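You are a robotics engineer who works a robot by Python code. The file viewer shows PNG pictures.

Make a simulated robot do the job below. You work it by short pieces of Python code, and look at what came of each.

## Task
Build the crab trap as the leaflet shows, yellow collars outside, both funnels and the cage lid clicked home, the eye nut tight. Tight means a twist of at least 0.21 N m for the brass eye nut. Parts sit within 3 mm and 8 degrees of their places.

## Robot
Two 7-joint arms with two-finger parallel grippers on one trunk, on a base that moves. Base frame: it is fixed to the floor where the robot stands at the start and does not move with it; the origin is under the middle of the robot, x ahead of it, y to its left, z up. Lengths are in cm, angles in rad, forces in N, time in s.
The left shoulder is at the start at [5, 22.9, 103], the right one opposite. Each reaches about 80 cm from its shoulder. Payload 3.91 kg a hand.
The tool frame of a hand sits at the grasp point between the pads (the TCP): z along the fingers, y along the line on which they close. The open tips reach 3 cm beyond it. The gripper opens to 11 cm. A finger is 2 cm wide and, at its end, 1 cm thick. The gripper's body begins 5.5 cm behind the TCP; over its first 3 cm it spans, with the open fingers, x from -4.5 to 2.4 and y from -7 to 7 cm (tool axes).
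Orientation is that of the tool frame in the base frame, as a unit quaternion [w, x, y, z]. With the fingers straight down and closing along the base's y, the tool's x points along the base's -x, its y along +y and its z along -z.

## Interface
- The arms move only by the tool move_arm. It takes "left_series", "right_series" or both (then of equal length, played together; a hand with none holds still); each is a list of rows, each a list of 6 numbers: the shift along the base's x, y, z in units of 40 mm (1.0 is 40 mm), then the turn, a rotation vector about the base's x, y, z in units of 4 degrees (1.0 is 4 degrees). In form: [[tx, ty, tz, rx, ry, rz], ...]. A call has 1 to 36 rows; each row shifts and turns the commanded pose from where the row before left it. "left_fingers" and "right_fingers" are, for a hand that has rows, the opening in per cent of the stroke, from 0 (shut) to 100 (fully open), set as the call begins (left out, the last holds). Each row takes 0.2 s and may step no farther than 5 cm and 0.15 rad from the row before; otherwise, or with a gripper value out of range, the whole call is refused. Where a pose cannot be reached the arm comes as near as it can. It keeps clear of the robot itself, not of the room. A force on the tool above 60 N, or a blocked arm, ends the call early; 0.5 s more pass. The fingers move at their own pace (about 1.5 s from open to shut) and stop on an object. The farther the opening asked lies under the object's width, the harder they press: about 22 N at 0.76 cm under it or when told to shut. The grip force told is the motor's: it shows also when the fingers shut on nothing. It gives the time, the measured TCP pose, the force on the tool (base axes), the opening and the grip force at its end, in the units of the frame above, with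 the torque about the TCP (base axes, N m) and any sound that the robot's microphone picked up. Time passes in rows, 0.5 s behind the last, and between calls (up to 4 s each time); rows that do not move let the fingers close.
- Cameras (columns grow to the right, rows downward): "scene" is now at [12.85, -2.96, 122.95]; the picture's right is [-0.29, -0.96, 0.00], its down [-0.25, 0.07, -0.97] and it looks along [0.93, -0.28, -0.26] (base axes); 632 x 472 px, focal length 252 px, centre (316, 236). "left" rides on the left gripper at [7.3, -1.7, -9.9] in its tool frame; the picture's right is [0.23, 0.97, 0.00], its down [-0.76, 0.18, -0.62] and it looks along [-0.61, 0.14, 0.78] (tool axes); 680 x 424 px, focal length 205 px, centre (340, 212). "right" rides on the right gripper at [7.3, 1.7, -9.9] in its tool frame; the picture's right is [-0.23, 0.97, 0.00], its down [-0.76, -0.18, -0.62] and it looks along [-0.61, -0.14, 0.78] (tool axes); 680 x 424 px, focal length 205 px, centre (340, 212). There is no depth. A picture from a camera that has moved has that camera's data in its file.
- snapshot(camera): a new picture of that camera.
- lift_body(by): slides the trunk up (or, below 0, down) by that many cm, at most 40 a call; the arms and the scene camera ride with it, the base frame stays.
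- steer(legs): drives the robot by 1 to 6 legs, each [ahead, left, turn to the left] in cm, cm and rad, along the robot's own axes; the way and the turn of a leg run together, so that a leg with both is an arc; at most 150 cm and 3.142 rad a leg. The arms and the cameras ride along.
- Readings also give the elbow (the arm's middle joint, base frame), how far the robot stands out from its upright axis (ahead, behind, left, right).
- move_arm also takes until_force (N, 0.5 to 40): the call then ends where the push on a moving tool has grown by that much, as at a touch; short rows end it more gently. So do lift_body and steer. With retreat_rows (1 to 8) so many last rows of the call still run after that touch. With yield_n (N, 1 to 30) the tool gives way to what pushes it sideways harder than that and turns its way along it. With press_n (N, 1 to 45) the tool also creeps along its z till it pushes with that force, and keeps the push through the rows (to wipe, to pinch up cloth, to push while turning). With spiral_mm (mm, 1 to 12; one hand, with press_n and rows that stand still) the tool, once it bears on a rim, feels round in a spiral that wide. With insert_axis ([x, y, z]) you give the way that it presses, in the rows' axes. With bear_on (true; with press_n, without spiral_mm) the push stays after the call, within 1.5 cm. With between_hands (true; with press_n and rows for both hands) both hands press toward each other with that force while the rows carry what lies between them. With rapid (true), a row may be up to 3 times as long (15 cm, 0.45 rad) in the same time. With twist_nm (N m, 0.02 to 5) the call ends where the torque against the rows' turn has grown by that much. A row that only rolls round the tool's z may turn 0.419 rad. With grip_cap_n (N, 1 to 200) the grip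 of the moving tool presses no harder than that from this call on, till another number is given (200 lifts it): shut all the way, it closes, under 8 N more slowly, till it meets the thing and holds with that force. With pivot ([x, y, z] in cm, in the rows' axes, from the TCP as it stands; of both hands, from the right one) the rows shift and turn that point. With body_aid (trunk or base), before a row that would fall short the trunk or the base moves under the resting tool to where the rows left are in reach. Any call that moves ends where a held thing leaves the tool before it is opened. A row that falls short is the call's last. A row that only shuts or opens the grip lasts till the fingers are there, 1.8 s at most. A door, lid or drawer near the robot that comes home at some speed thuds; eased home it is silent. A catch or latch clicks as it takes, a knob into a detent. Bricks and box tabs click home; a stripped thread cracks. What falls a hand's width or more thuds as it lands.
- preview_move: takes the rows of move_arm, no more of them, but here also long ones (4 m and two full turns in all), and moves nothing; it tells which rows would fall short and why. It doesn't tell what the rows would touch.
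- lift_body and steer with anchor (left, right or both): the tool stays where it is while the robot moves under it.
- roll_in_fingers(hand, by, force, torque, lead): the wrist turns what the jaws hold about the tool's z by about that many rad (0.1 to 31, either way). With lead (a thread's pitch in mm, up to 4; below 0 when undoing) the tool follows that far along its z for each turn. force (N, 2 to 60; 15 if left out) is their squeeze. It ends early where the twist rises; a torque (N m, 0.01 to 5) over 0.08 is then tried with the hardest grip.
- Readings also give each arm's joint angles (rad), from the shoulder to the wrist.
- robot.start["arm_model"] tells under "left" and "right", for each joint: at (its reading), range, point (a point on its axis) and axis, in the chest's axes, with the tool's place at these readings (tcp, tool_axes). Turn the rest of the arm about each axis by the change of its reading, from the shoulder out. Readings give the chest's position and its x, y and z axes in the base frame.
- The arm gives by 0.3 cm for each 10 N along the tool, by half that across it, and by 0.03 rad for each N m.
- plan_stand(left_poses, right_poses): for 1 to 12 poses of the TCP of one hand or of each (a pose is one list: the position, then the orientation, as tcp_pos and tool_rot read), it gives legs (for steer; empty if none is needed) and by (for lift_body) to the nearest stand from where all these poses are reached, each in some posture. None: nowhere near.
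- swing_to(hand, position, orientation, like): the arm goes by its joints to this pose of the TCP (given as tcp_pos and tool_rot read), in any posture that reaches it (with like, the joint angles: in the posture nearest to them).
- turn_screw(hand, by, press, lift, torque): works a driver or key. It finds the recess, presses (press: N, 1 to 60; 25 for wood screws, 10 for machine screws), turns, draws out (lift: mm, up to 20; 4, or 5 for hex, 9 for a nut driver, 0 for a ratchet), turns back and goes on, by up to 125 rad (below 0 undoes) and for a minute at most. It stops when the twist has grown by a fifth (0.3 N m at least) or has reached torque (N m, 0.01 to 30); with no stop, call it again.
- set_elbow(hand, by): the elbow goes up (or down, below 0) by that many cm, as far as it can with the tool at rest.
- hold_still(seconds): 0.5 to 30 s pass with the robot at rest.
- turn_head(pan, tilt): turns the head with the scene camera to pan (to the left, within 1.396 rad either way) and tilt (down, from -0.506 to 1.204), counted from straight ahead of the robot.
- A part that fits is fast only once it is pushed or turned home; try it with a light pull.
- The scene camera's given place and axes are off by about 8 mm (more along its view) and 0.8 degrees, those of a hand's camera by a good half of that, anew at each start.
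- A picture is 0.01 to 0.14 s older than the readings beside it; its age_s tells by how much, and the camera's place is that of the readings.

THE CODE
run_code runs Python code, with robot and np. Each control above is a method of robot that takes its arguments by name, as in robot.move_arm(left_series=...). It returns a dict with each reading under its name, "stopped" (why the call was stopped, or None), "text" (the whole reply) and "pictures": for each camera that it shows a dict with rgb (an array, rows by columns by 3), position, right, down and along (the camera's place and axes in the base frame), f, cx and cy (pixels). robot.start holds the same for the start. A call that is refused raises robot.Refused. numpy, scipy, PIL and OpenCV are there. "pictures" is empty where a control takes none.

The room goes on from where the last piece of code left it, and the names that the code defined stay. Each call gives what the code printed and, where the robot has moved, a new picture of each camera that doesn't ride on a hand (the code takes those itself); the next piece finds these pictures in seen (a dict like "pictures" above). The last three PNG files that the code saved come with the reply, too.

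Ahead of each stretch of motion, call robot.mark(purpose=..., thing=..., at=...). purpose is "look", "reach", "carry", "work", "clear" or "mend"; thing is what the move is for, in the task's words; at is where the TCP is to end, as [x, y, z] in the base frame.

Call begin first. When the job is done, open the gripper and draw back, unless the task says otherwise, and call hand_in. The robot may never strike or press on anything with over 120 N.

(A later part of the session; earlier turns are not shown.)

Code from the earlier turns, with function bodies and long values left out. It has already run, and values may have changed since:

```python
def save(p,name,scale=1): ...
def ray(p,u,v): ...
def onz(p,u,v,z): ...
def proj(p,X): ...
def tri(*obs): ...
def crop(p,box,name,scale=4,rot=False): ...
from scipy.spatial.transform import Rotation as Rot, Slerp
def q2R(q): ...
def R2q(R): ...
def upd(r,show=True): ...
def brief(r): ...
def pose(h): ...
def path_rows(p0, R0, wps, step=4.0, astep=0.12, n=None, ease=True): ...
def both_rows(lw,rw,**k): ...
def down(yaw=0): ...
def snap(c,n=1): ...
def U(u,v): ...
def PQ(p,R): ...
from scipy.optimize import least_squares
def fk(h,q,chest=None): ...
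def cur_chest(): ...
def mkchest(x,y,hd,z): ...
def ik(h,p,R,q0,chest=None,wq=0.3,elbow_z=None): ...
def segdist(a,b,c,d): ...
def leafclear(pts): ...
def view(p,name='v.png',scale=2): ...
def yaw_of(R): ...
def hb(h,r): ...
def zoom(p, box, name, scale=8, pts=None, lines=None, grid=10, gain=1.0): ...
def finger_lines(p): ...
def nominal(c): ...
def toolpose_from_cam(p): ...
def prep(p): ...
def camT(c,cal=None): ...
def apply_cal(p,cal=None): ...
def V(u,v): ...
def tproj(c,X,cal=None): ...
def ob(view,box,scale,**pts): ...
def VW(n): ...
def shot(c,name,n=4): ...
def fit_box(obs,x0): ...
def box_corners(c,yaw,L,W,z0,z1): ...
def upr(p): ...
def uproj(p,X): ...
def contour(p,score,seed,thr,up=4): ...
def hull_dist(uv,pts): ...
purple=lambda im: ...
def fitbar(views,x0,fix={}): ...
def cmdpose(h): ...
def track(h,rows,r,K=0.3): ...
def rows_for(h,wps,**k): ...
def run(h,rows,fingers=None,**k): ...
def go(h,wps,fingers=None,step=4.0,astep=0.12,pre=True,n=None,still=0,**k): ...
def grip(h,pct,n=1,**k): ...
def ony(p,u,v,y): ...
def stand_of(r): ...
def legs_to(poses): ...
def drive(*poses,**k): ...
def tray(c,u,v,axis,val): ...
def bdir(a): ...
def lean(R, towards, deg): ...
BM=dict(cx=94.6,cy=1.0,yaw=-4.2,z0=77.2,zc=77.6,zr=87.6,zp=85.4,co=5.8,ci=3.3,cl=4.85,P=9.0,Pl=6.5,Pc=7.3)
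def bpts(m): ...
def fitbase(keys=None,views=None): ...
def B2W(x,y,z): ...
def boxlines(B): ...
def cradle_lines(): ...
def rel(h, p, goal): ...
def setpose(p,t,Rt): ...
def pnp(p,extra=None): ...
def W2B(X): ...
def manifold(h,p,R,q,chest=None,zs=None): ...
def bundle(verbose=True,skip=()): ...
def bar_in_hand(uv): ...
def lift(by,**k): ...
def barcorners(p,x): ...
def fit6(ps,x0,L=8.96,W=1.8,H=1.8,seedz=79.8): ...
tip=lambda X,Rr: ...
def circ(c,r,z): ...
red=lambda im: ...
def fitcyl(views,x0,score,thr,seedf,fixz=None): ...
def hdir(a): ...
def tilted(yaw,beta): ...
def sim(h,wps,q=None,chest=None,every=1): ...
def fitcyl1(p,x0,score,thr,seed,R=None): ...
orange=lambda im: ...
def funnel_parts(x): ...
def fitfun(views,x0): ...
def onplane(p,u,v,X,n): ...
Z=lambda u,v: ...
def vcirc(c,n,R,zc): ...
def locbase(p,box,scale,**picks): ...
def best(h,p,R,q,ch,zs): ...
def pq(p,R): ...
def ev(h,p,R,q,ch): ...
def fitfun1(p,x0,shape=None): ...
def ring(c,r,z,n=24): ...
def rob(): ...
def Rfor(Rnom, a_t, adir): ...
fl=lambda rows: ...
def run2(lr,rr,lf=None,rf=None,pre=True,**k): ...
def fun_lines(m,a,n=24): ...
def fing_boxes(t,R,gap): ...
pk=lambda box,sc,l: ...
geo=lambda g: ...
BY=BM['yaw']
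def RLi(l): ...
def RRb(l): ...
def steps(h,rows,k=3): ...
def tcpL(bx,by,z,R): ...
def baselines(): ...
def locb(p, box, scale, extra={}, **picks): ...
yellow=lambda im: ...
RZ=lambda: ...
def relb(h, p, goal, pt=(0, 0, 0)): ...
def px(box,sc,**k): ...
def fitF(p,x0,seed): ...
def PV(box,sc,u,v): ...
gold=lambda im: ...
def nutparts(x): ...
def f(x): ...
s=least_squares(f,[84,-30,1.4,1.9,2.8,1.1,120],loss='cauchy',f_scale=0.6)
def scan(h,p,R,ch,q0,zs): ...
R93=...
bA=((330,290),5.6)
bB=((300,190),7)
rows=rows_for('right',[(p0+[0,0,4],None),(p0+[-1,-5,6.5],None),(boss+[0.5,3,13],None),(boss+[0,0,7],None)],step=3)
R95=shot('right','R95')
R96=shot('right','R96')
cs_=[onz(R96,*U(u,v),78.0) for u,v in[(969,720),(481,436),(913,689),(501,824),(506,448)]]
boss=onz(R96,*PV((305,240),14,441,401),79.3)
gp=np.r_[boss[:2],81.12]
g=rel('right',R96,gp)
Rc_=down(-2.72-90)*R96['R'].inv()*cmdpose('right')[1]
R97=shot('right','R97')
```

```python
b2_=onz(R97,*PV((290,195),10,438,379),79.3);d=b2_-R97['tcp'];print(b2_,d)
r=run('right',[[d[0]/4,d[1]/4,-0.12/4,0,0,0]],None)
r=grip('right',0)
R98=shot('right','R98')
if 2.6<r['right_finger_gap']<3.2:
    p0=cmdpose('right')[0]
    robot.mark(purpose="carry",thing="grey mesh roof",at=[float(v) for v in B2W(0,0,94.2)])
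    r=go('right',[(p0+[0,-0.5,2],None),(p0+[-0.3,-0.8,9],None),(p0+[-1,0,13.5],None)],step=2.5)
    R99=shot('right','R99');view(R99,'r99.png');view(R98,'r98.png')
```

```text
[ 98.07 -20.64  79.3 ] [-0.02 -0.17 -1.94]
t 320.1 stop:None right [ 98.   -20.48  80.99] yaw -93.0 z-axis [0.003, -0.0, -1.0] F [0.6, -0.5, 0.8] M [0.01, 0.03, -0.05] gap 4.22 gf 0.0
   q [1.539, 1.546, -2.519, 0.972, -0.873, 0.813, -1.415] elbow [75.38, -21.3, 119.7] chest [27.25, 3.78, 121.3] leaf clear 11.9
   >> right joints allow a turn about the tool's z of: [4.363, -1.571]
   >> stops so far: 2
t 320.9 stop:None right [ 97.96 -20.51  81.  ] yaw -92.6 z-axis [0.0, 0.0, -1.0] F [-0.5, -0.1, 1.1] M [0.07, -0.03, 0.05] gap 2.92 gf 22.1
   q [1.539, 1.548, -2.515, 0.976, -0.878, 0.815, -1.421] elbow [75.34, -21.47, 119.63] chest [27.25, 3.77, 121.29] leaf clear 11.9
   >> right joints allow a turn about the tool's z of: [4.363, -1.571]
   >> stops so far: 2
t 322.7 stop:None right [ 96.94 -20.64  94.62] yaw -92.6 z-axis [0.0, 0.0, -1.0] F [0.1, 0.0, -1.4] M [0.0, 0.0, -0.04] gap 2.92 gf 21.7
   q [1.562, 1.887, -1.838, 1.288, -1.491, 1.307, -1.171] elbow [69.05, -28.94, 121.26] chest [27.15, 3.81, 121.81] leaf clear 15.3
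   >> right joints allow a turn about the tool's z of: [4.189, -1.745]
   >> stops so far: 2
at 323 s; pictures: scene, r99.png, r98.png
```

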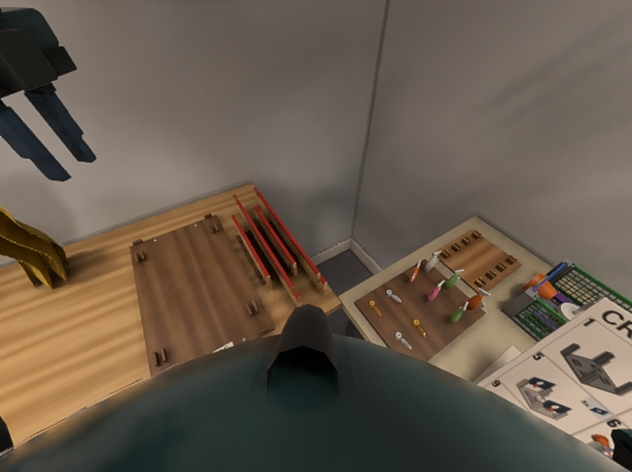

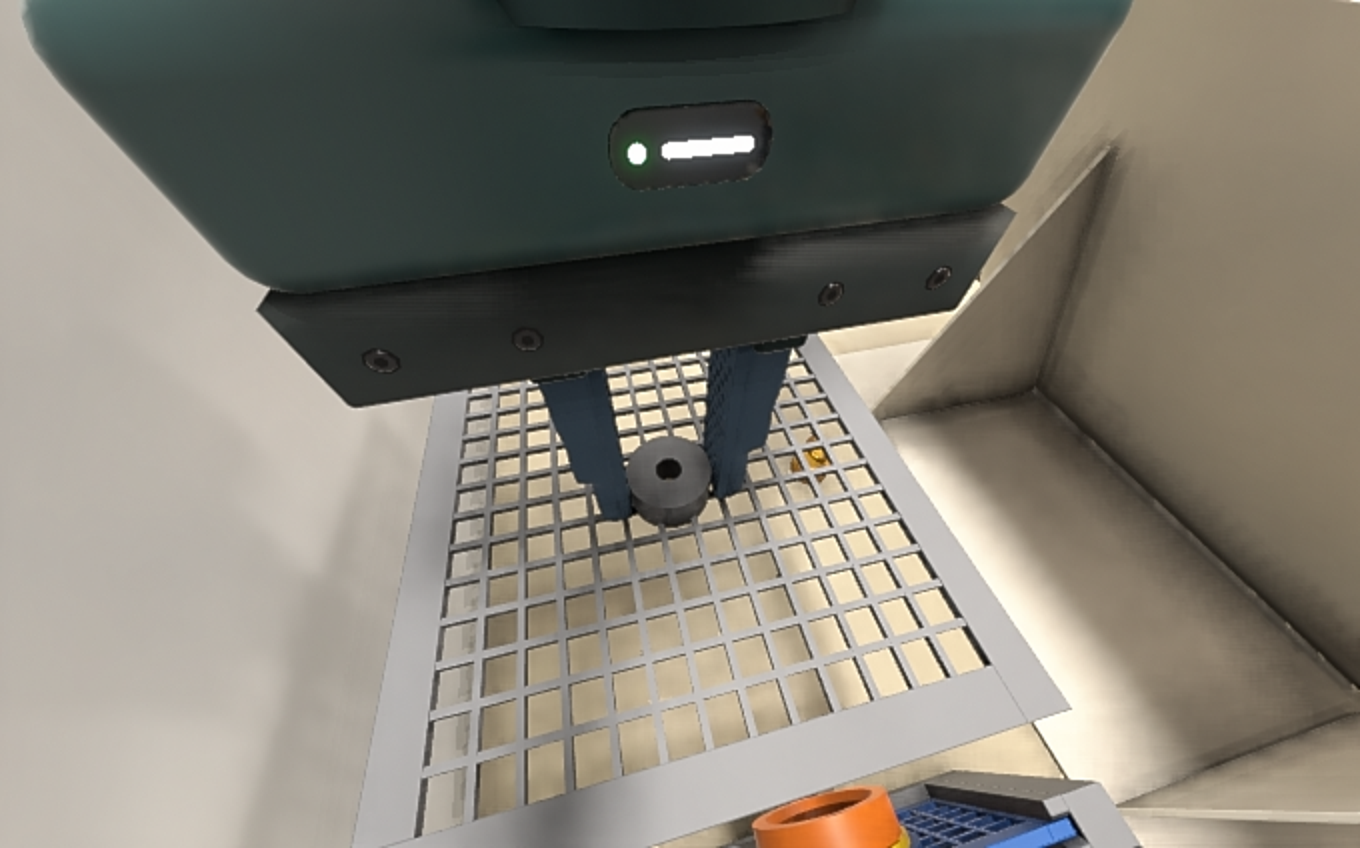

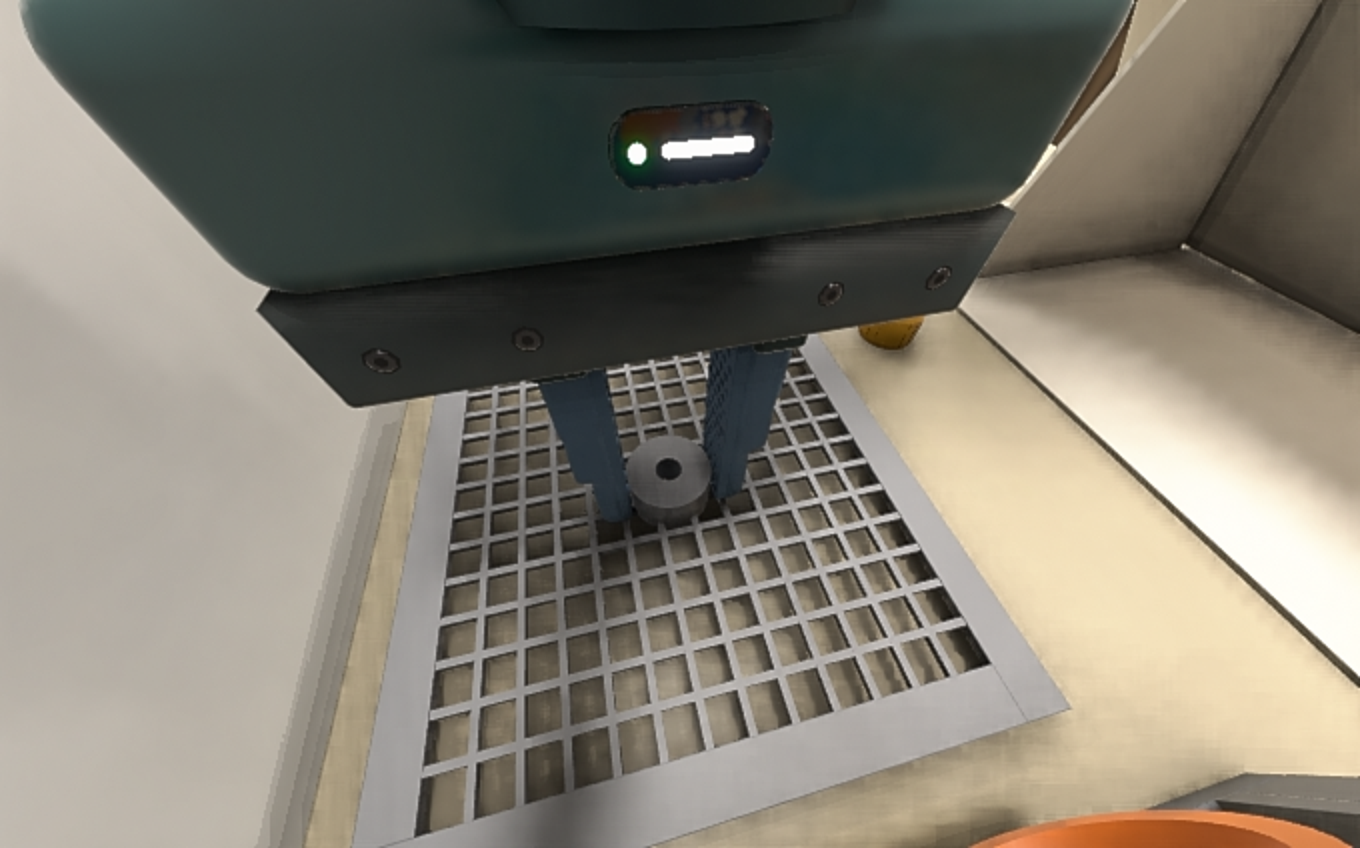

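```python
zoom(R99,(180,330,300,424),'z.png',9);zoom(R99,(450,290,550,380),'z1.png',9)
robot.mark(purpose="carry",thing="grey mesh roof",at=[float(v) for v in B2W(0.12,0,94.0)])
Rs=down(BY-90)
tgt=B2W(0.12,0,94.5)
r=go('right',[(tgt+[1,-9,0.2],Rs),(tgt,Rs),(tgt-[0,0,0.7],Rs)],step=2.5)
R100=shot('right','R100');view(R100,'r100.png')
```

```text
t 325.4 stop:None right [94.32  0.   93.83] yaw -93.5 z-axis [-0.001, 0.001, -1.0] F [-0.8, 0.3, -0.8] M [0.0, -0.02, 0.01] gap 2.92 gf 21.9
   q [1.475, 1.581, -1.759, 1.534, -1.557, 1.286, -0.597] elbow [75.09, -21.71, 121.46] chest [27.15, 3.81, 121.81] leaf clear 15.7
   >> right joints allow a turn about the tool's z of: [3.491, -2.269]
   >> stops so far: 2
at 325 s; pictures: scene, z.png, z1.png, r100.png
```

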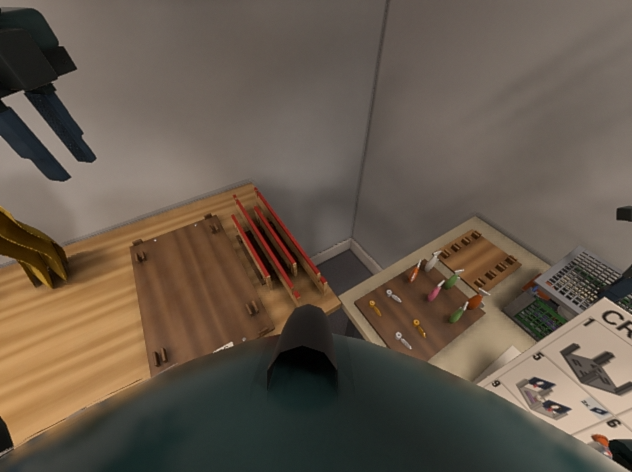

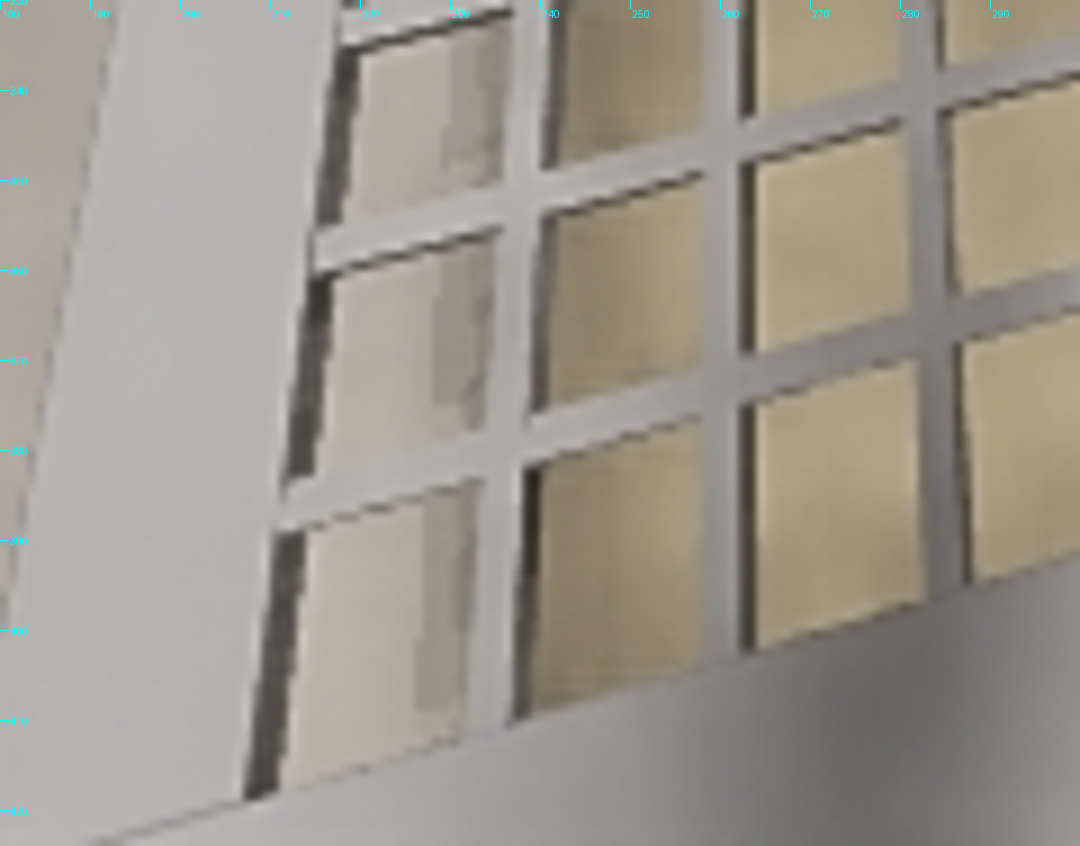

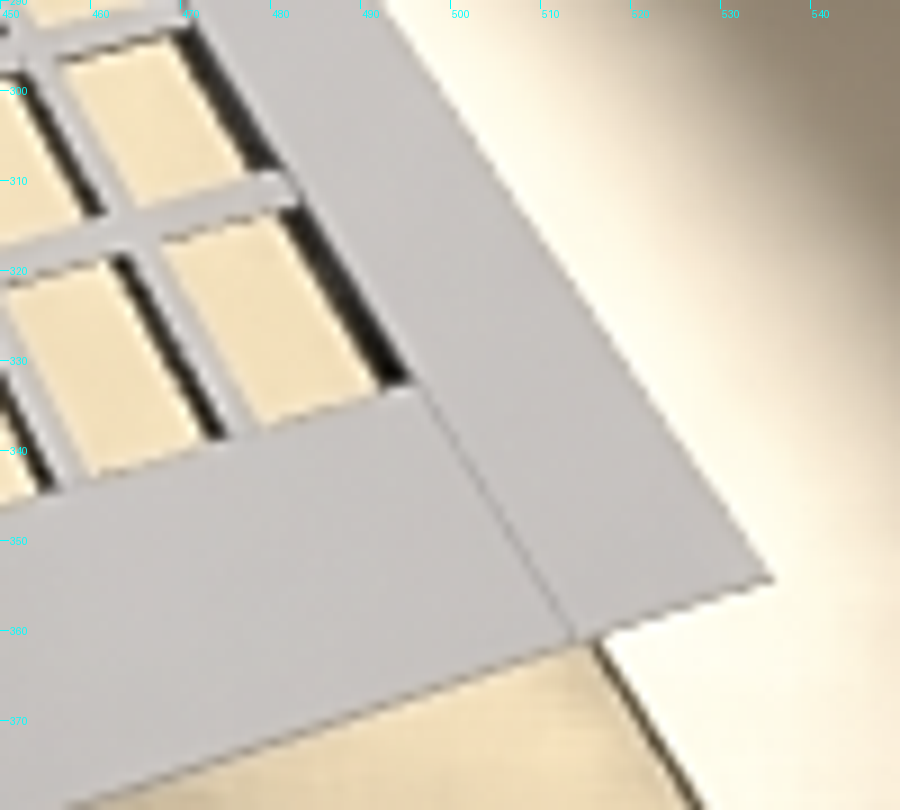

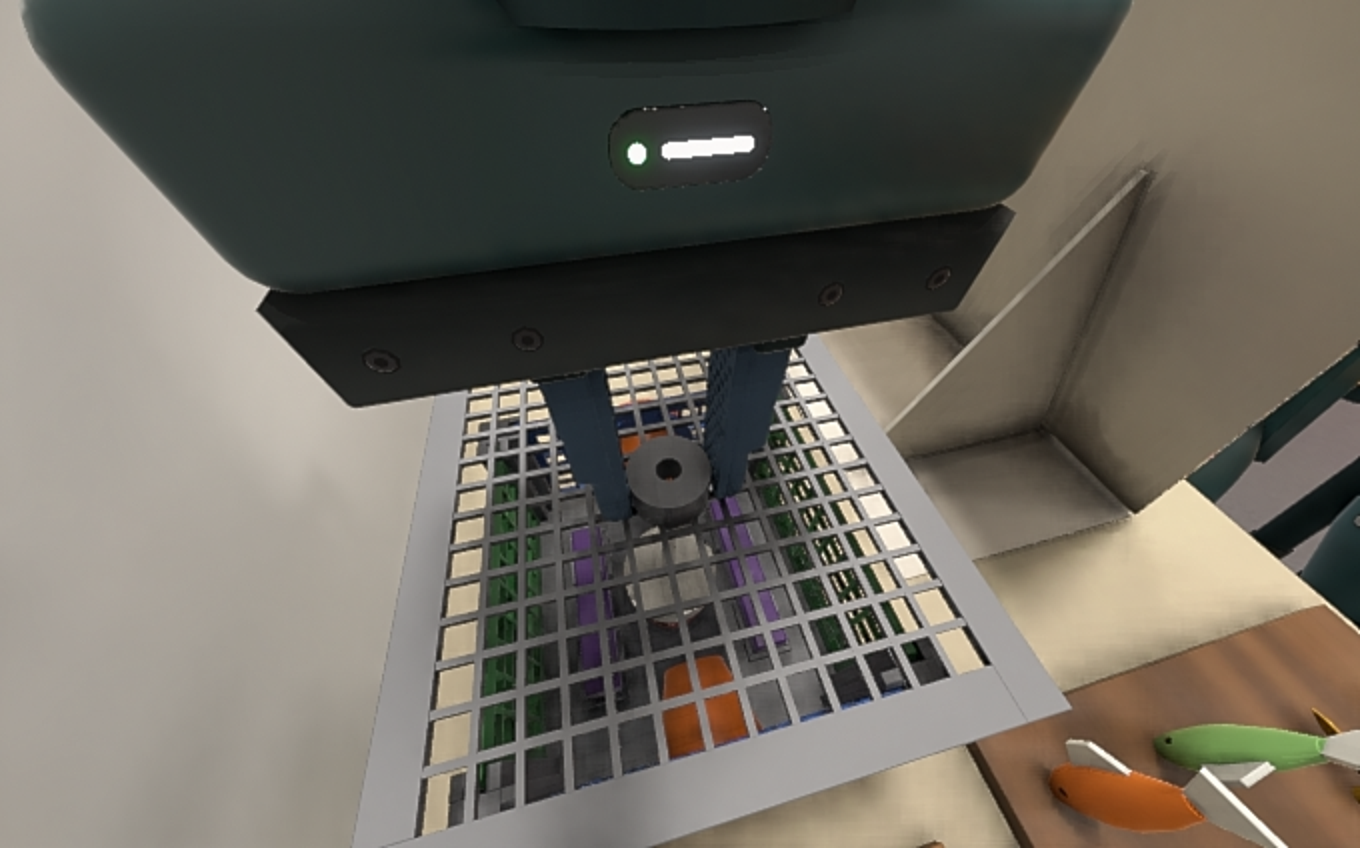

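```python
def outline(p,score,seed,thr,z):
    c=contour(p,score,seed,thr)[::6];return np.array([onz(p,*V(u,v),z) for u,v in c])
# features in base coordinates from R93 (pose known relative to the base)
zb_=79.25
white=lambda im:im.min(-1)/255.
lidc=contour(R93,white,(392,300),0.93)[::4];Lw=np.array([W2B(onz(R93,*V(u,v),82.0)) for u,v in lidc])
s=least_squares(lambda x:np.hypot(Lw[:,0]-x[0],Lw[:,1]-x[1])-x[2],[0,0,2.8],loss='cauchy',f_scale=0.05);print('lid',s.x);LID=s.x
bars=[[W2B(onz(R93,*PV(*bB,u,v),zb_)) for u,v in[(760,486),(828,474),(1061,925),(975,950)]],[W2B(onz(R93,*PV(*bB,u,v),zb_)) for u,v in[(352,578),(422,566)]]+[W2B(onz(R93,*PV(*bA,u,v),zb_)) for u,v in[(288,283),(222,305)]]]
print(np.array(bars))
def inner():
    o=[[B2W(*q) for q in ring(LID,LID[2],82.0)]]
    o+=[[B2W(*q) for q in b+[b[0]]] for b in bars]
    for sx in(1,-1): o.append([B2W(sx*a,b,86.36) for a,b in[(7.8,-7.05),(7.8,7.05),(8.2,7.05),(8.2,-7.05),(7.8,-7.05)]])
    for sx in(1,-1):
        for sy in(1,-1): o.append([B2W(sx*a,sy*b,86.47) for a,b in[(7.6,6.5),(7.2,6.5),(7.2,7.2),(6.5,7.2),(6.5,7.6)]])
    o.append([B2W(-0.4,0,82),B2W(-0.4,0,89.5),B2W(0.4,0,89.5),B2W(0.4,0,82)])
    return o
zoom(R100,(270,240,410,390),'z.png',7.5,lines=inner(),gain=1.5)
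zoom(R100,(270,240,410,390),'z1.png',7.5,gain=1.7)
zoom(R100,(205,200,500,424),'z2.png',4.5,lines=inner(),gain=1.5)
```

```text
Traceback (most recent call last):
  File "code161", line 6, in <module>
    lidc=contour(R93,white,(392,300),0.93)[::4];Lw=np.array([W2B(onz(R93,*V(u,v),82.0)) for u,v in lidc])
         ~~~~~~~^^^^^^^^^^^^^^^^^^^^^^^^^^
  File "code19", line 7, in contour
    if k==0: raise ValueError('seed outside')
             ^^^^^^^^^^^^^^^^^^^^^^^^^^^^^^^^
ValueError: seed outside
at 325 s; pictures: none, as the robot has not moved
```

```python
Lw=np.array([W2B(onz(R93,*PV(*bB,u,v),82.0)) for u,v in[(559,690),(580,622),(630,577),(690,567),(740,582),(835,665),(854,735),(835,805),(785,850),(730,860),(660,842),(590,780)]])
s=least_squares(lambda x:np.hypot(Lw[:,0]-x[0],Lw[:,1]-x[1])-x[2],[0,0,2.8]);print('lid',s.x,s.fun.round(2));LID=s.x
bars=[[W2B(onz(R93,*PV(*bB,u,v),zb_)) for u,v in[(760,486),(828,474),(1061,925),(975,950)]],[W2B(onz(R93,*PV(*bB,u,v),zb_)) for u,v in[(352,578),(422,566)]]+[W2B(onz(R93,*PV(*bA,u,v),zb_)) for u,v in[(288,283),(222,305)]]]
print(np.array(bars))
def inner():
    o=[[B2W(*q) for q in ring(LID,LID[2],82.0)]]
    o+=[[B2W(*q) for q in b+[b[0]]] for b in bars]
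    for sx in(1,-1): o.append([B2W(sx*a,b,86.36) for a,b in[(7.8,-7.05),(7.8,7.05),(8.2,7.05),(8.2,-7.05),(7.8,-7.05)]])
    for sx in(1,-1):
        for sy in(1,-1): o.append([B2W(sx*a,sy*b,86.47) for a,b in[(7.6,6.5),(7.2,6.5),(7.2,7.2),(6.5,7.2),(6.5,7.6)]])
    o.append([B2W(-0.4,0,82),B2W(-0.4,0,89.5),B2W(0.4,0,89.5),B2W(0.4,0,82)])
    return o
zoom(R100,(270,240,410,390),'z.png',7.5,lines=inner(),gain=1.5)
zoom(R100,(270,240,410,390),'z1.png',7.5,gain=1.7)
zoom(R100,(205,200,500,424),'z2.png',4.5,lines=inner(),gain=1.5)
```

```text
lid [-0.01  0.04  2.52] [ 0.04 -0.02  0.    0.01 -0.05  0.03  0.03 -0.01 -0.01 -0.02 -0.01  0.01]
[[[-4.05 -4.61 79.25]
  [-5.61 -4.53 79.25]
  [-5.6   4.44 79.25]
  [-3.89  4.44 79.25]]

 [[ 5.02 -4.68 79.25]
  [ 3.54 -4.59 79.25]
  [ 3.63  4.24 79.25]
  [ 5.12  4.28 79.25]]]
at 325 s; pictures: z.png, z1.png, z2.png
```

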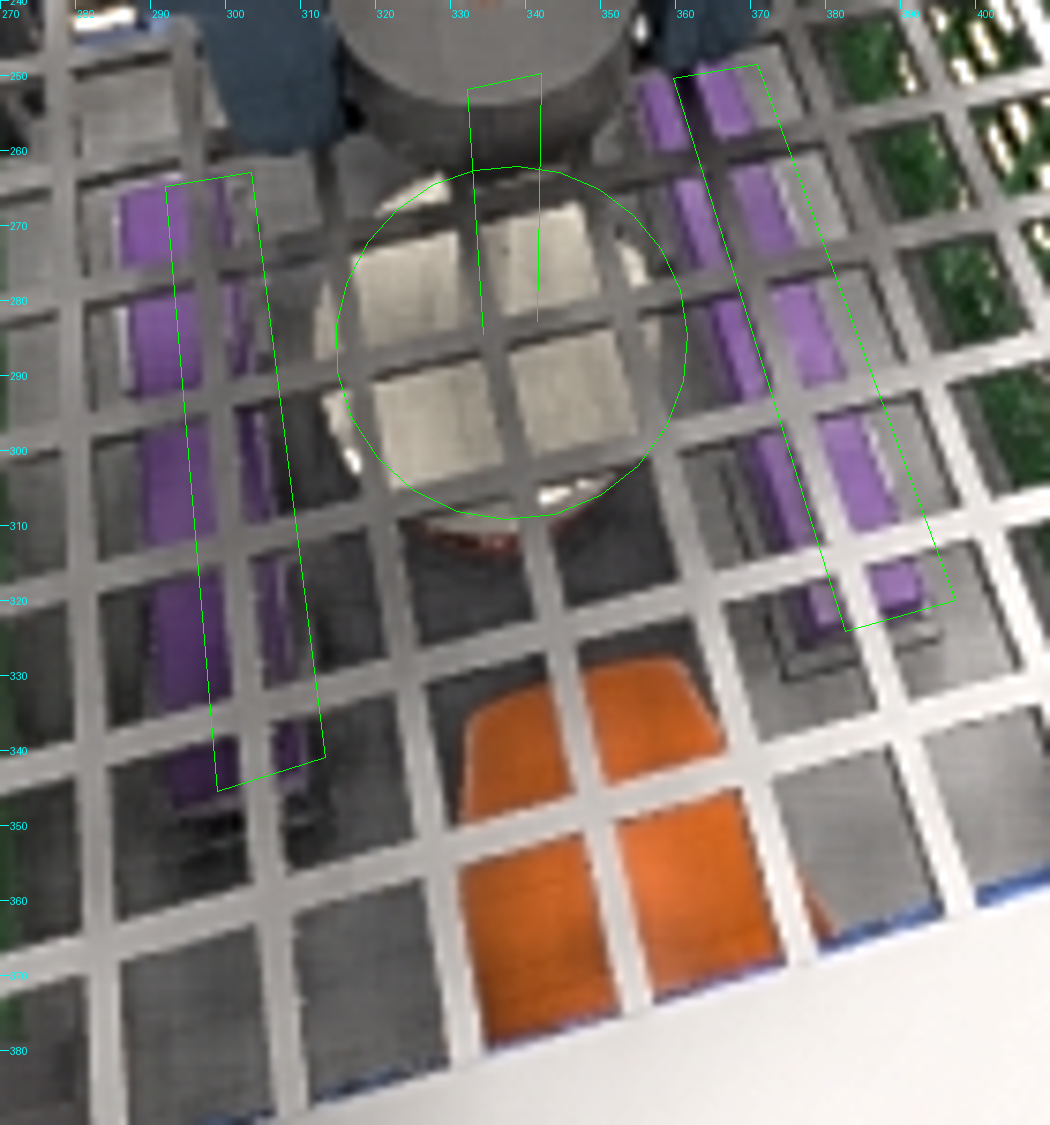

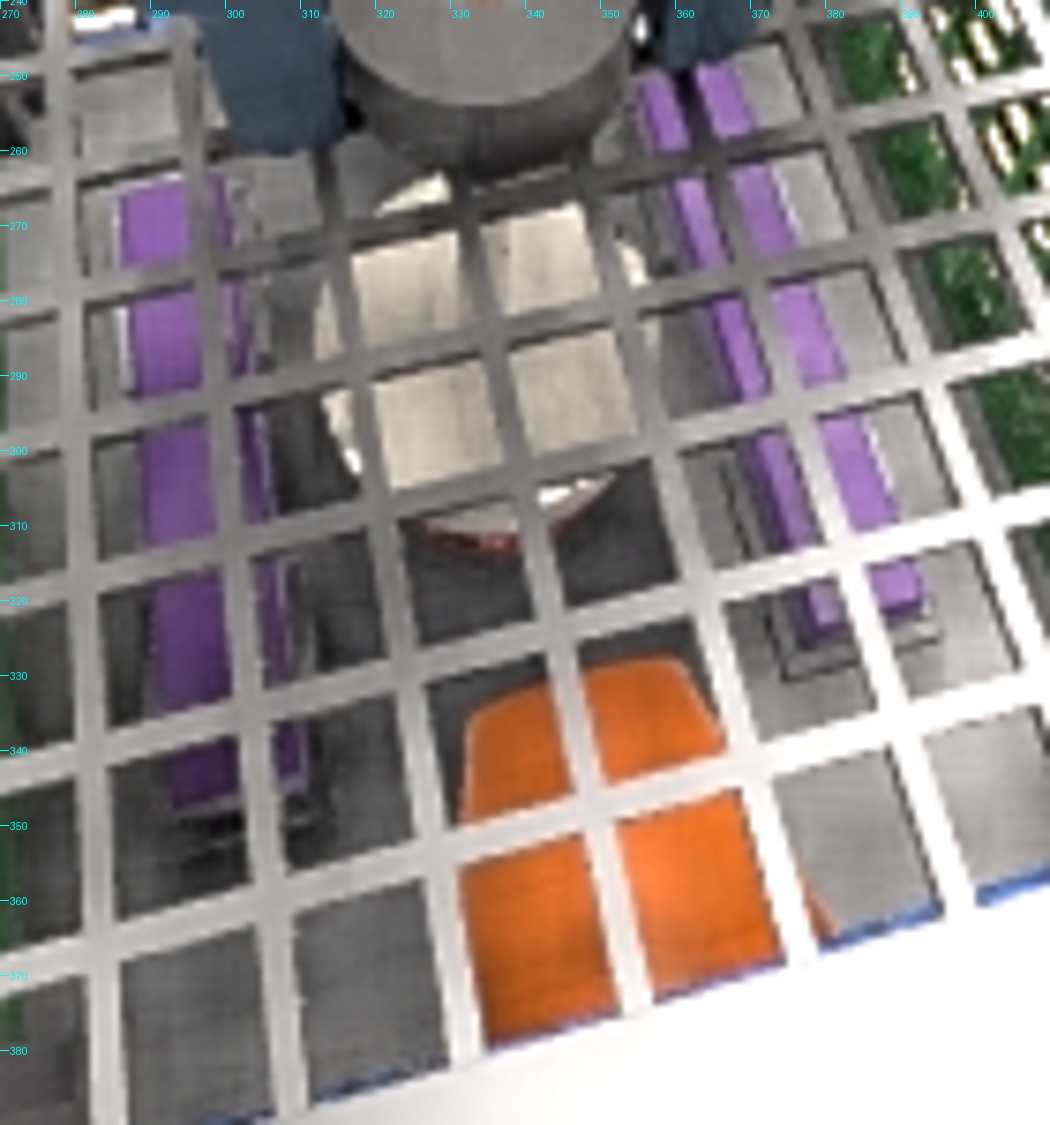

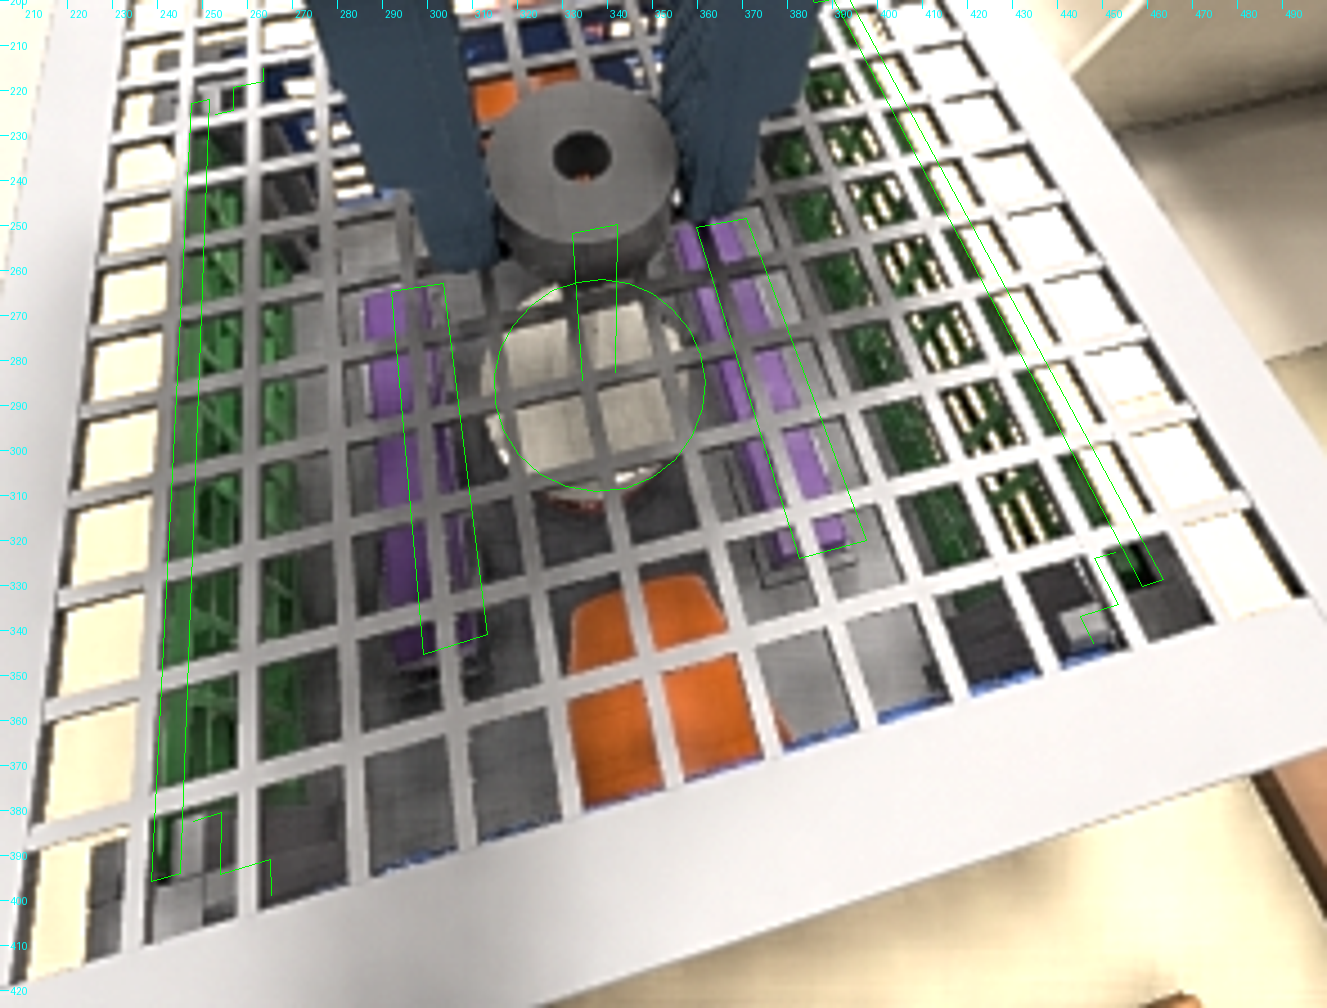

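```python
bC=((270,240),7.5);bD=((205,200),4.5)
def fitthru(p,lidpx,ptspx):
    t,Rt=toolpose_from_cam(p);Rz=RZ().inv();tb=Rz.apply(t-[BM['cx'],BM['cy'],0]);Rb_=Rz*Rt
    X=np.array([q for q,_ in ptspx],float);uv=np.array([w for _,w in ptspx])
    def f(x):
        Rr=Rot.from_rotvec(x[3:])*Rb_;T=tb+x[:3]
        e=(tproj('right',Rr.inv().apply(X-T))-uv).ravel()/0.7
        hd=hull_dist(tproj('right',Rr.inv().apply(ring(LID,LID[2],82.0,60)[:-1]-T)),np.array(lidpx))/0.7
        return np.r_[e,hd,x[2]/0.12,x[3:5]/0.003,x[5]/0.01]
    s=least_squares(f,np.zeros(6),loss='soft_l1',f_scale=1.5);x=s.x
    p['tb'],p['Rb']=tb+x[:3],Rot.from_rotvec(x[3:])*Rb_;setpose(p,B2W(*p['tb']),RZ()*p['Rb'])
    print('tool in base',p['tb'],'shift',x[:3],'turn',np.degrees(x[3:]),(s.fun*0.7).round(1))
up_=lambda b,u,v:(b[0][0]+u/b[1],b[0][1]+v/b[1])
fitthru(R100,[up_(bC,u,v) for u,v in[(314,345),(325,400),(352,470),(385,205),(435,173),(628,243),(660,330),(600,478),(545,500)]],
  [((-3.36,4.815,78.43),up_(bC,783,680)),((-5.84,4.815,78.43),up_(bC,941,637)),((7.2,7.2,86.47),up_(bD,203,890)),((-6.5,7.2,86.47),up_(bD,1058,615))])
hole_t=tray('right',*up_(bD,582,155),2,1.7);print('hole in tool',hole_t)
c1=tray('right',180+243/9,330+801/9,2,3.0);c2=tray('right',450+412/9,290+383/9,2,3.0);c3=tray('right',450+775/9,290+578/9,2,3.0);print(c1,c2,c3)
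dv=R100['Rb'].apply(c1-c2);print('roof yaw in base',np.degrees(np.arctan2(dv[1],dv[0])),'width',np.linalg.norm(dv))
cen=(c1+c2)/2-np.cross([0,0,1],(c2-c1))*0.5*1;print('centre from corners',cen)
print('hole in base',R100['tb']+R100['Rb'].apply([hole_t[0],hole_t[1],3.4]),R100['Rb'].apply([0,0,1]))
zoom(R100,(205,200,500,424),'z2.png',4.5,lines=inner(),gain=1.5)
```

```text
tool in base [-0.21 -0.08 93.75] shift [-0.38  0.01  0.05] turn [ 0.1   0.04 -0.7 ] [ 0.6  0.   0.4 -0.4 -0.5 -0.8  0.2 -0.2 -0.7 -1.2  0.3 -0.1  0.8 -0.
 -0.  -0.2 -1.7  0.3  0.4  0.2 -0.9]
hole in tool [0.11 0.01 1.7 ]
[7.76 7.8  3.  ] [ 7.86 -7.67  3.  ] [ 9.25 -9.08  3.  ]
roof yaw in base -1.0830704584412878 width 15.468941184801945
centre from corners [0.08 0.01 3.  ]
hole in base [-0.2   0.02 90.35] [-0.  0. -1.]
at 325 s; pictures: z2.png
```

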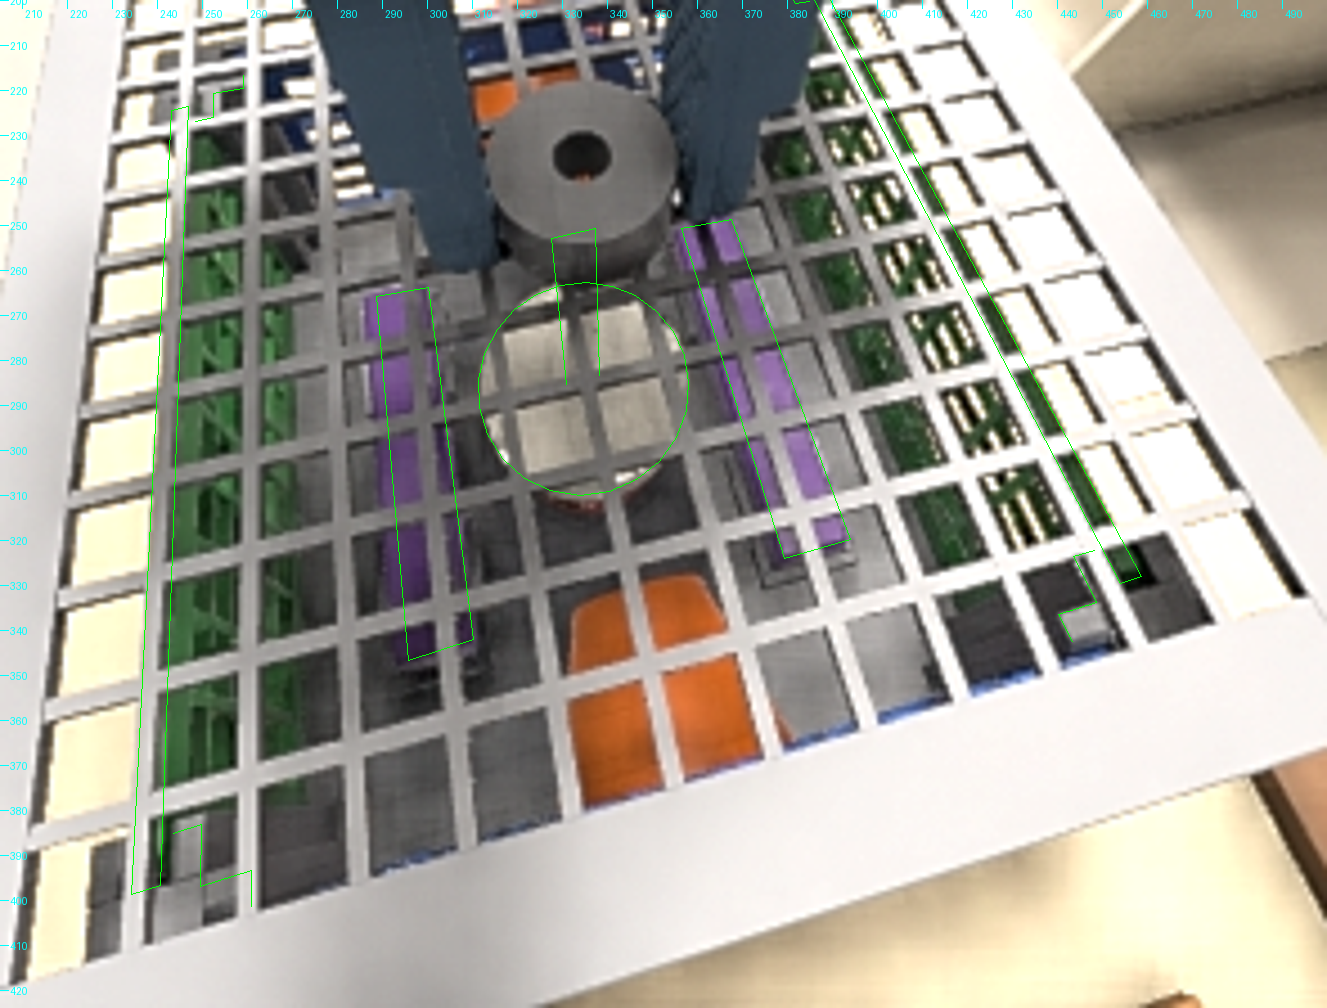

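```python
zoom(R95,(305,205,505,330),'z.png',6.5,gain=1.2);zoom(R95,(360,320,650,424),'z1.png',4.6,gain=1.2)
```

```text
at 325 s; pictures: z.png, z1.png
```

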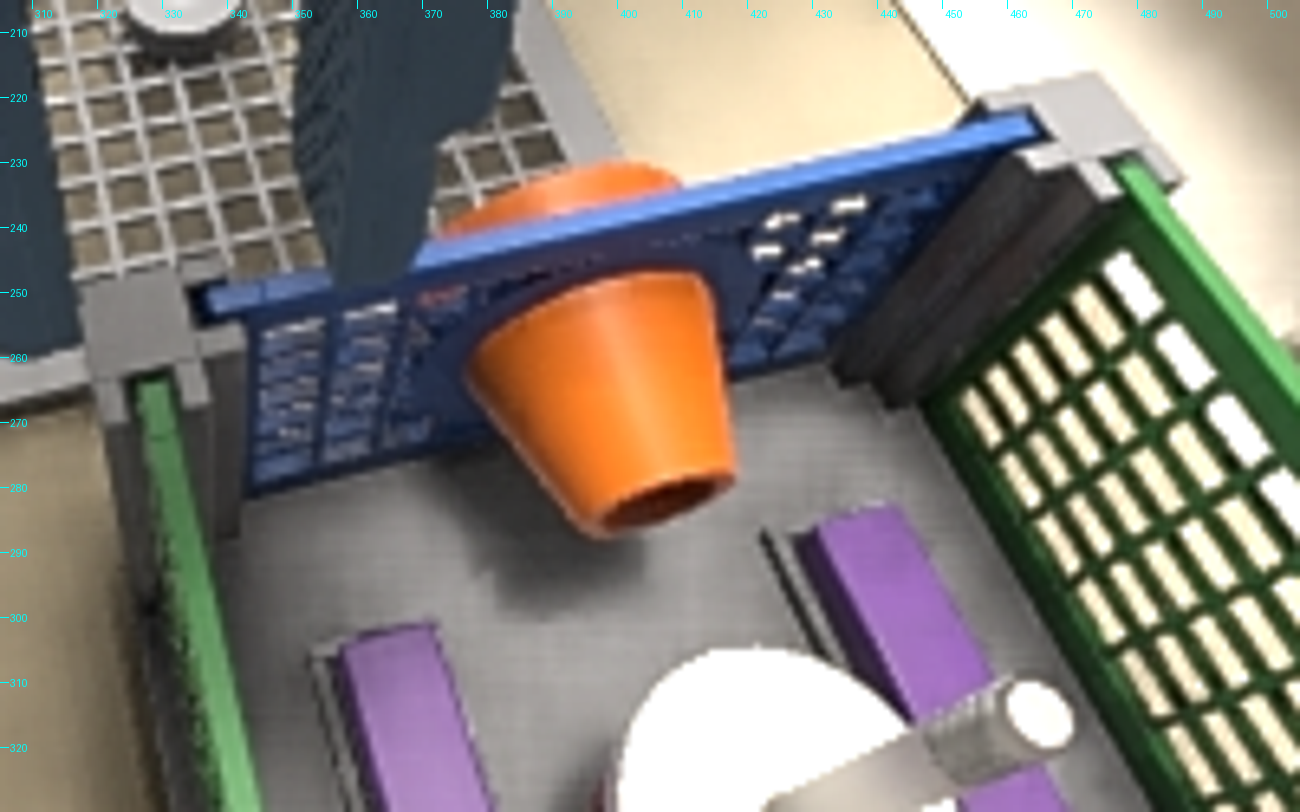

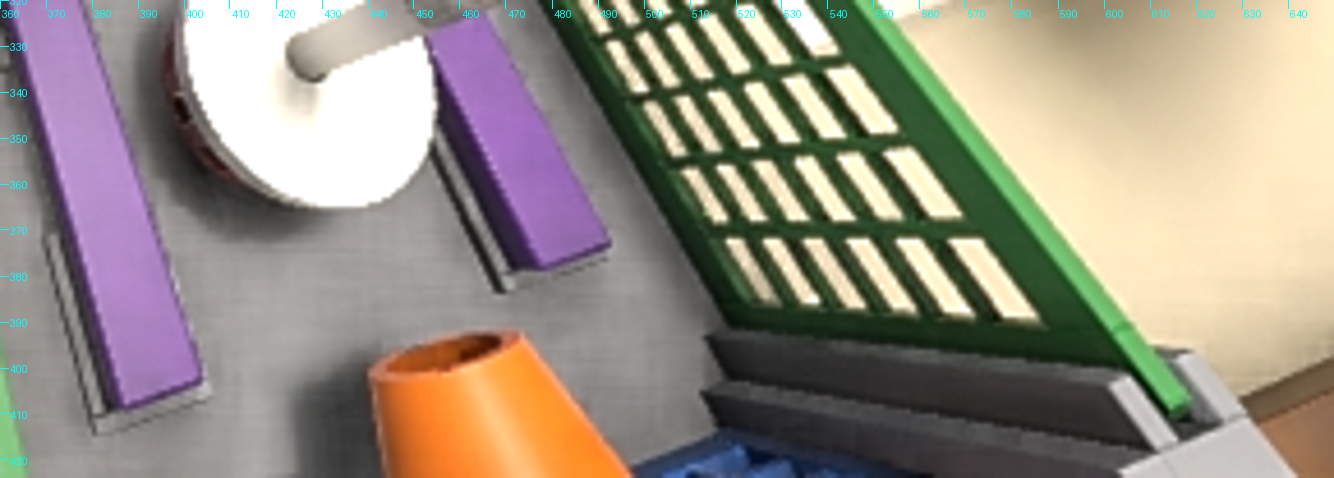

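```python
pk_=dict(px((305,205),6.5,pFRo=(1094,70),pFRa=(1185,181),pFRb=(979,99),pBRo=(77,287),pBRa=(101,426),pBRb=(219,256),rodt=(1039,714),cBR1=(308,655),cFR1=(764,530)),**px((360,320),4.6,pFLa=(1192,352),cBL1=(98,435),cBL2=(212,395),cFL1=(502,293)))
locb(R95,(0,0),1,**pk_)
for z in(79.25,79.6,79.9):
    print(z,[W2B(onz(R95,*PV((305,205),6.5,u,v),z))[:2] for u,v in[(343,640),(435,622),(815,522),(897,505)]],[W2B(onz(R95,*PV((360,320),4.6,u,v),z))[:2] for u,v in[(122,400),(200,378),(541,262),(612,240)]])
```

```text
tool in base [ 7.41 -6.57 93.99] shift [-0.23  0.    0.16] turn [ 0.03  0.03 -0.09] {'pFRo': [0.4, 0.1], 'pFRa': [0.1, 0.0], 'pFRb': [-0.2, -0.5], 'pBRo': [-0.3, -0.0], 'pBRa': [0.2, 0.4], 'pBRb': [0.5, -0.0], 'rodt': [-0.2, 0.0], 'cBR1': [-0.2, -0.7], 'cFR1': [0.1, 0.2], 'pFLa': [-0.1, -0.2], 'cBL1': [-0.5, 0.3], 'cBL2': [-0.0, 0.1], 'cFL1': [0.5, 0.1]}
79.25 [array([ 5.26, -4.64]), array([ 3.57, -4.55]), array([-3.98, -4.57]), array([-5.66, -4.5 ])] [array([5.26, 4.34]), array([3.65, 4.4 ]), array([-4.03,  4.43]), array([-5.73,  4.47])]
79.6 [array([ 5.31, -4.57]), array([ 3.64, -4.47]), array([-3.8 , -4.49]), array([-5.46, -4.42])] [array([5.31, 4.29]), array([3.72, 4.36]), array([-3.85,  4.38]), array([-5.52,  4.42])]
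79.9 [array([ 5.36, -4.5 ]), array([ 3.7 , -4.41]), array([-3.65, -4.43]), array([-5.28, -4.36])] [array([5.36, 4.25]), array([3.79, 4.32]), array([-3.7 ,  4.34]), array([-5.35,  4.38])]
at 325 s; pictures: none, as the robot has not moved
```

```python
d=RZ().apply([0.21,-0.01,0])
robot.mark(purpose="carry",thing="grey mesh roof",at=[float(v) for v in B2W(0.3,0,89.87)])
rows=[[d[0]/4,d[1]/4,-0.2/4,0,0,0.7/4]]+[[0,0,-0.2/4,0,0,0]]*7+[[0,0,-0.3/4,0,0,0]]*6+[[0,0,-0.15/4,0,0,0]]*7
r=run('right',rows,None,until_force=5)
R101=shot('right','R101'); view(R101,'r101.png')
```

```text
t 328.6 stop:stopped in row 14 (right hand): the force on the tool changed by as much as was asked; the commanded pose now lies on the row's line, as far along as the tool got right [94.47 -0.12 91.04] yaw -92.9 z-axis [0.0, 0.0, -1.0] F [-1.5, 1.1, 0.8] M [-0.01, 0.04, 0.01] gap 2.92 gf 21.8
   q [1.419, 1.548, -1.791, 1.492, -1.541, 1.201, -0.618] elbow [75.62, -20.86, 120.97] chest [27.13, 3.82, 121.8] leaf clear 14.7
   >> right joints allow a turn about the tool's z of: [3.491, -2.269]
   >> stops so far: 2
   >> stopped in row 14 (right hand): the force on the tool changed by as much as was asked; the commanded pose now lies on the row's line, as far along as the tool got
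at 329 s; pictures: scene, r101.png
```

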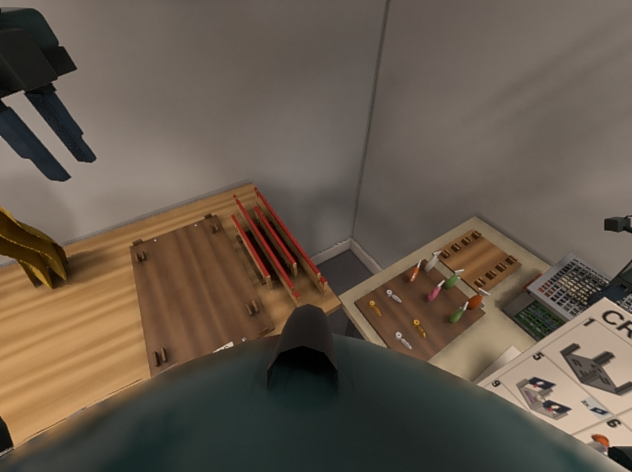

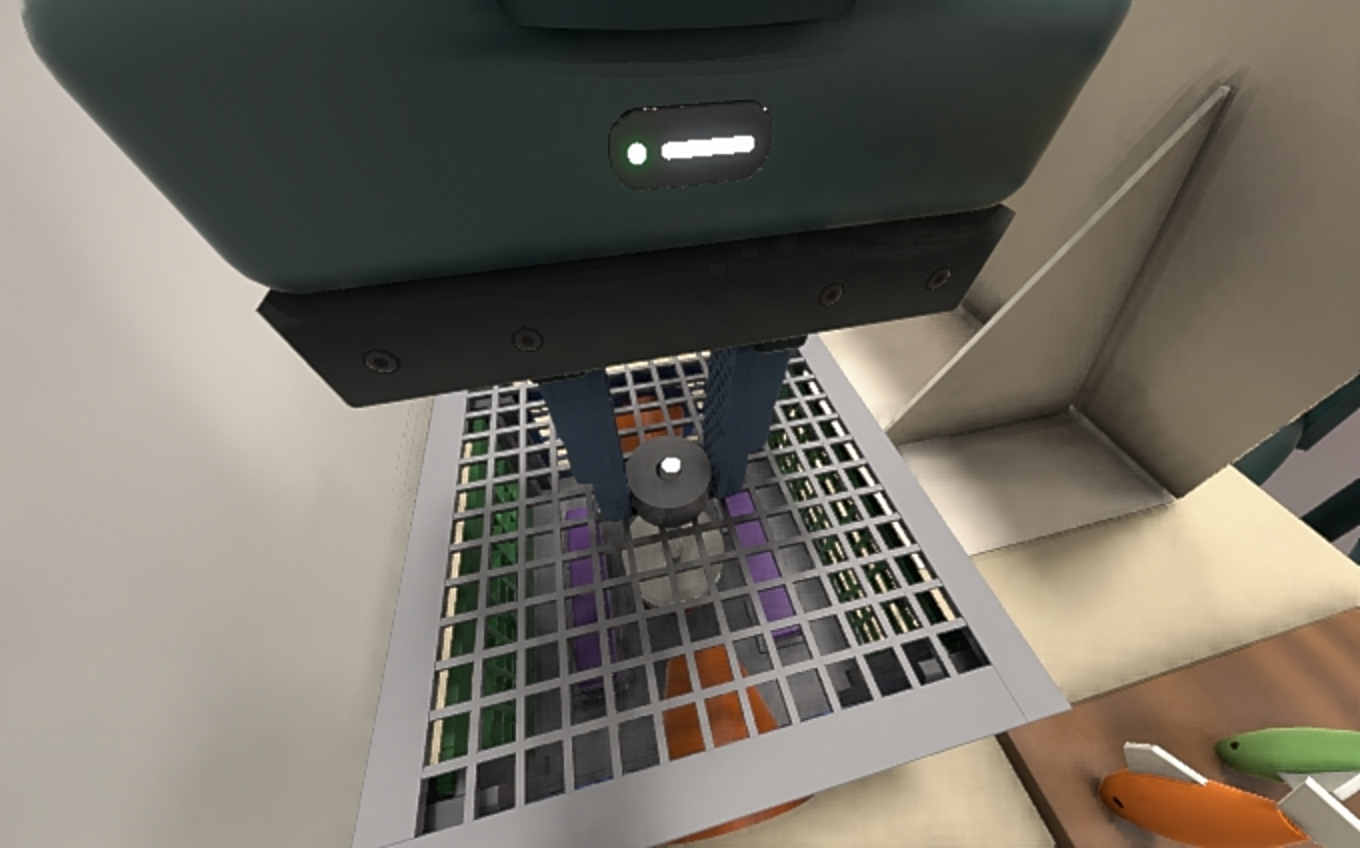

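```python
zoom(R101,(305,210,365,270),'z.png',15,gain=1.5)
zoom(R101,(205,200,500,424),'z2.png',4.5,gain=1.5)
r_=robot.hold_still(seconds=0.5) if False else None
print(r['text'])
```

```text
clock: 328.6
left_tcp_pos: [25.05, 48.77, 121.93]
left_tool_rot: [-0.001, 0.385, 0.923, 0.0]
left_ft_force: [0.3, -0.4, 0.3]
left_moment: [0.0, 0.02, 0.02]
left_finger_gap: 2.7
left_gripper_force: 0.1
left_joint angles: [2.505, 1.054, -2.025, 1.99, -1.023, 1.747, 2.269]
left_elbow: [-4.16, 44.8, 134.46]
right_tcp_pos: [94.47, -0.12, 91.04]
right_tool_rot: [0.0, 0.725, 0.689, 0.0]
right_ft_force: [-1.5, 1.1, 0.8]
right_moment: [-0.01, 0.04, 0.01]
right_finger_gap: 2.92
right_gripper_force: 21.8
right_joint angles: [1.419, 1.548, -1.791, 1.492, -1.541, 1.201, -0.618]
right_elbow: [75.62, -20.86, 120.97]
right joints allow a turn about the tool's z of: [3.491, -2.269]
trunk travel left (down, up): [-43.7, 6.6]
robot x, y, heading: [26.92, 3.73, 0.958]
stands out: [45.0, 29.5, 55.9, 63.5]
chest position: [27.13, 3.82, 121.8]
chest axes: [[0.5714, 0.8207, 0.0001], [-0.8207, 0.5714, -0.0002], [-0.0002, 0.0, 1.0]]
head pan, tilt: [0.002, 0.848]
stops so far: 2
stopped in row 14 (right hand): the force on the tool changed by as much as was asked; the commanded pose now lies on the row's line, as far along as the tool got
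at 329 s; pictures: z.png, z2.png
```

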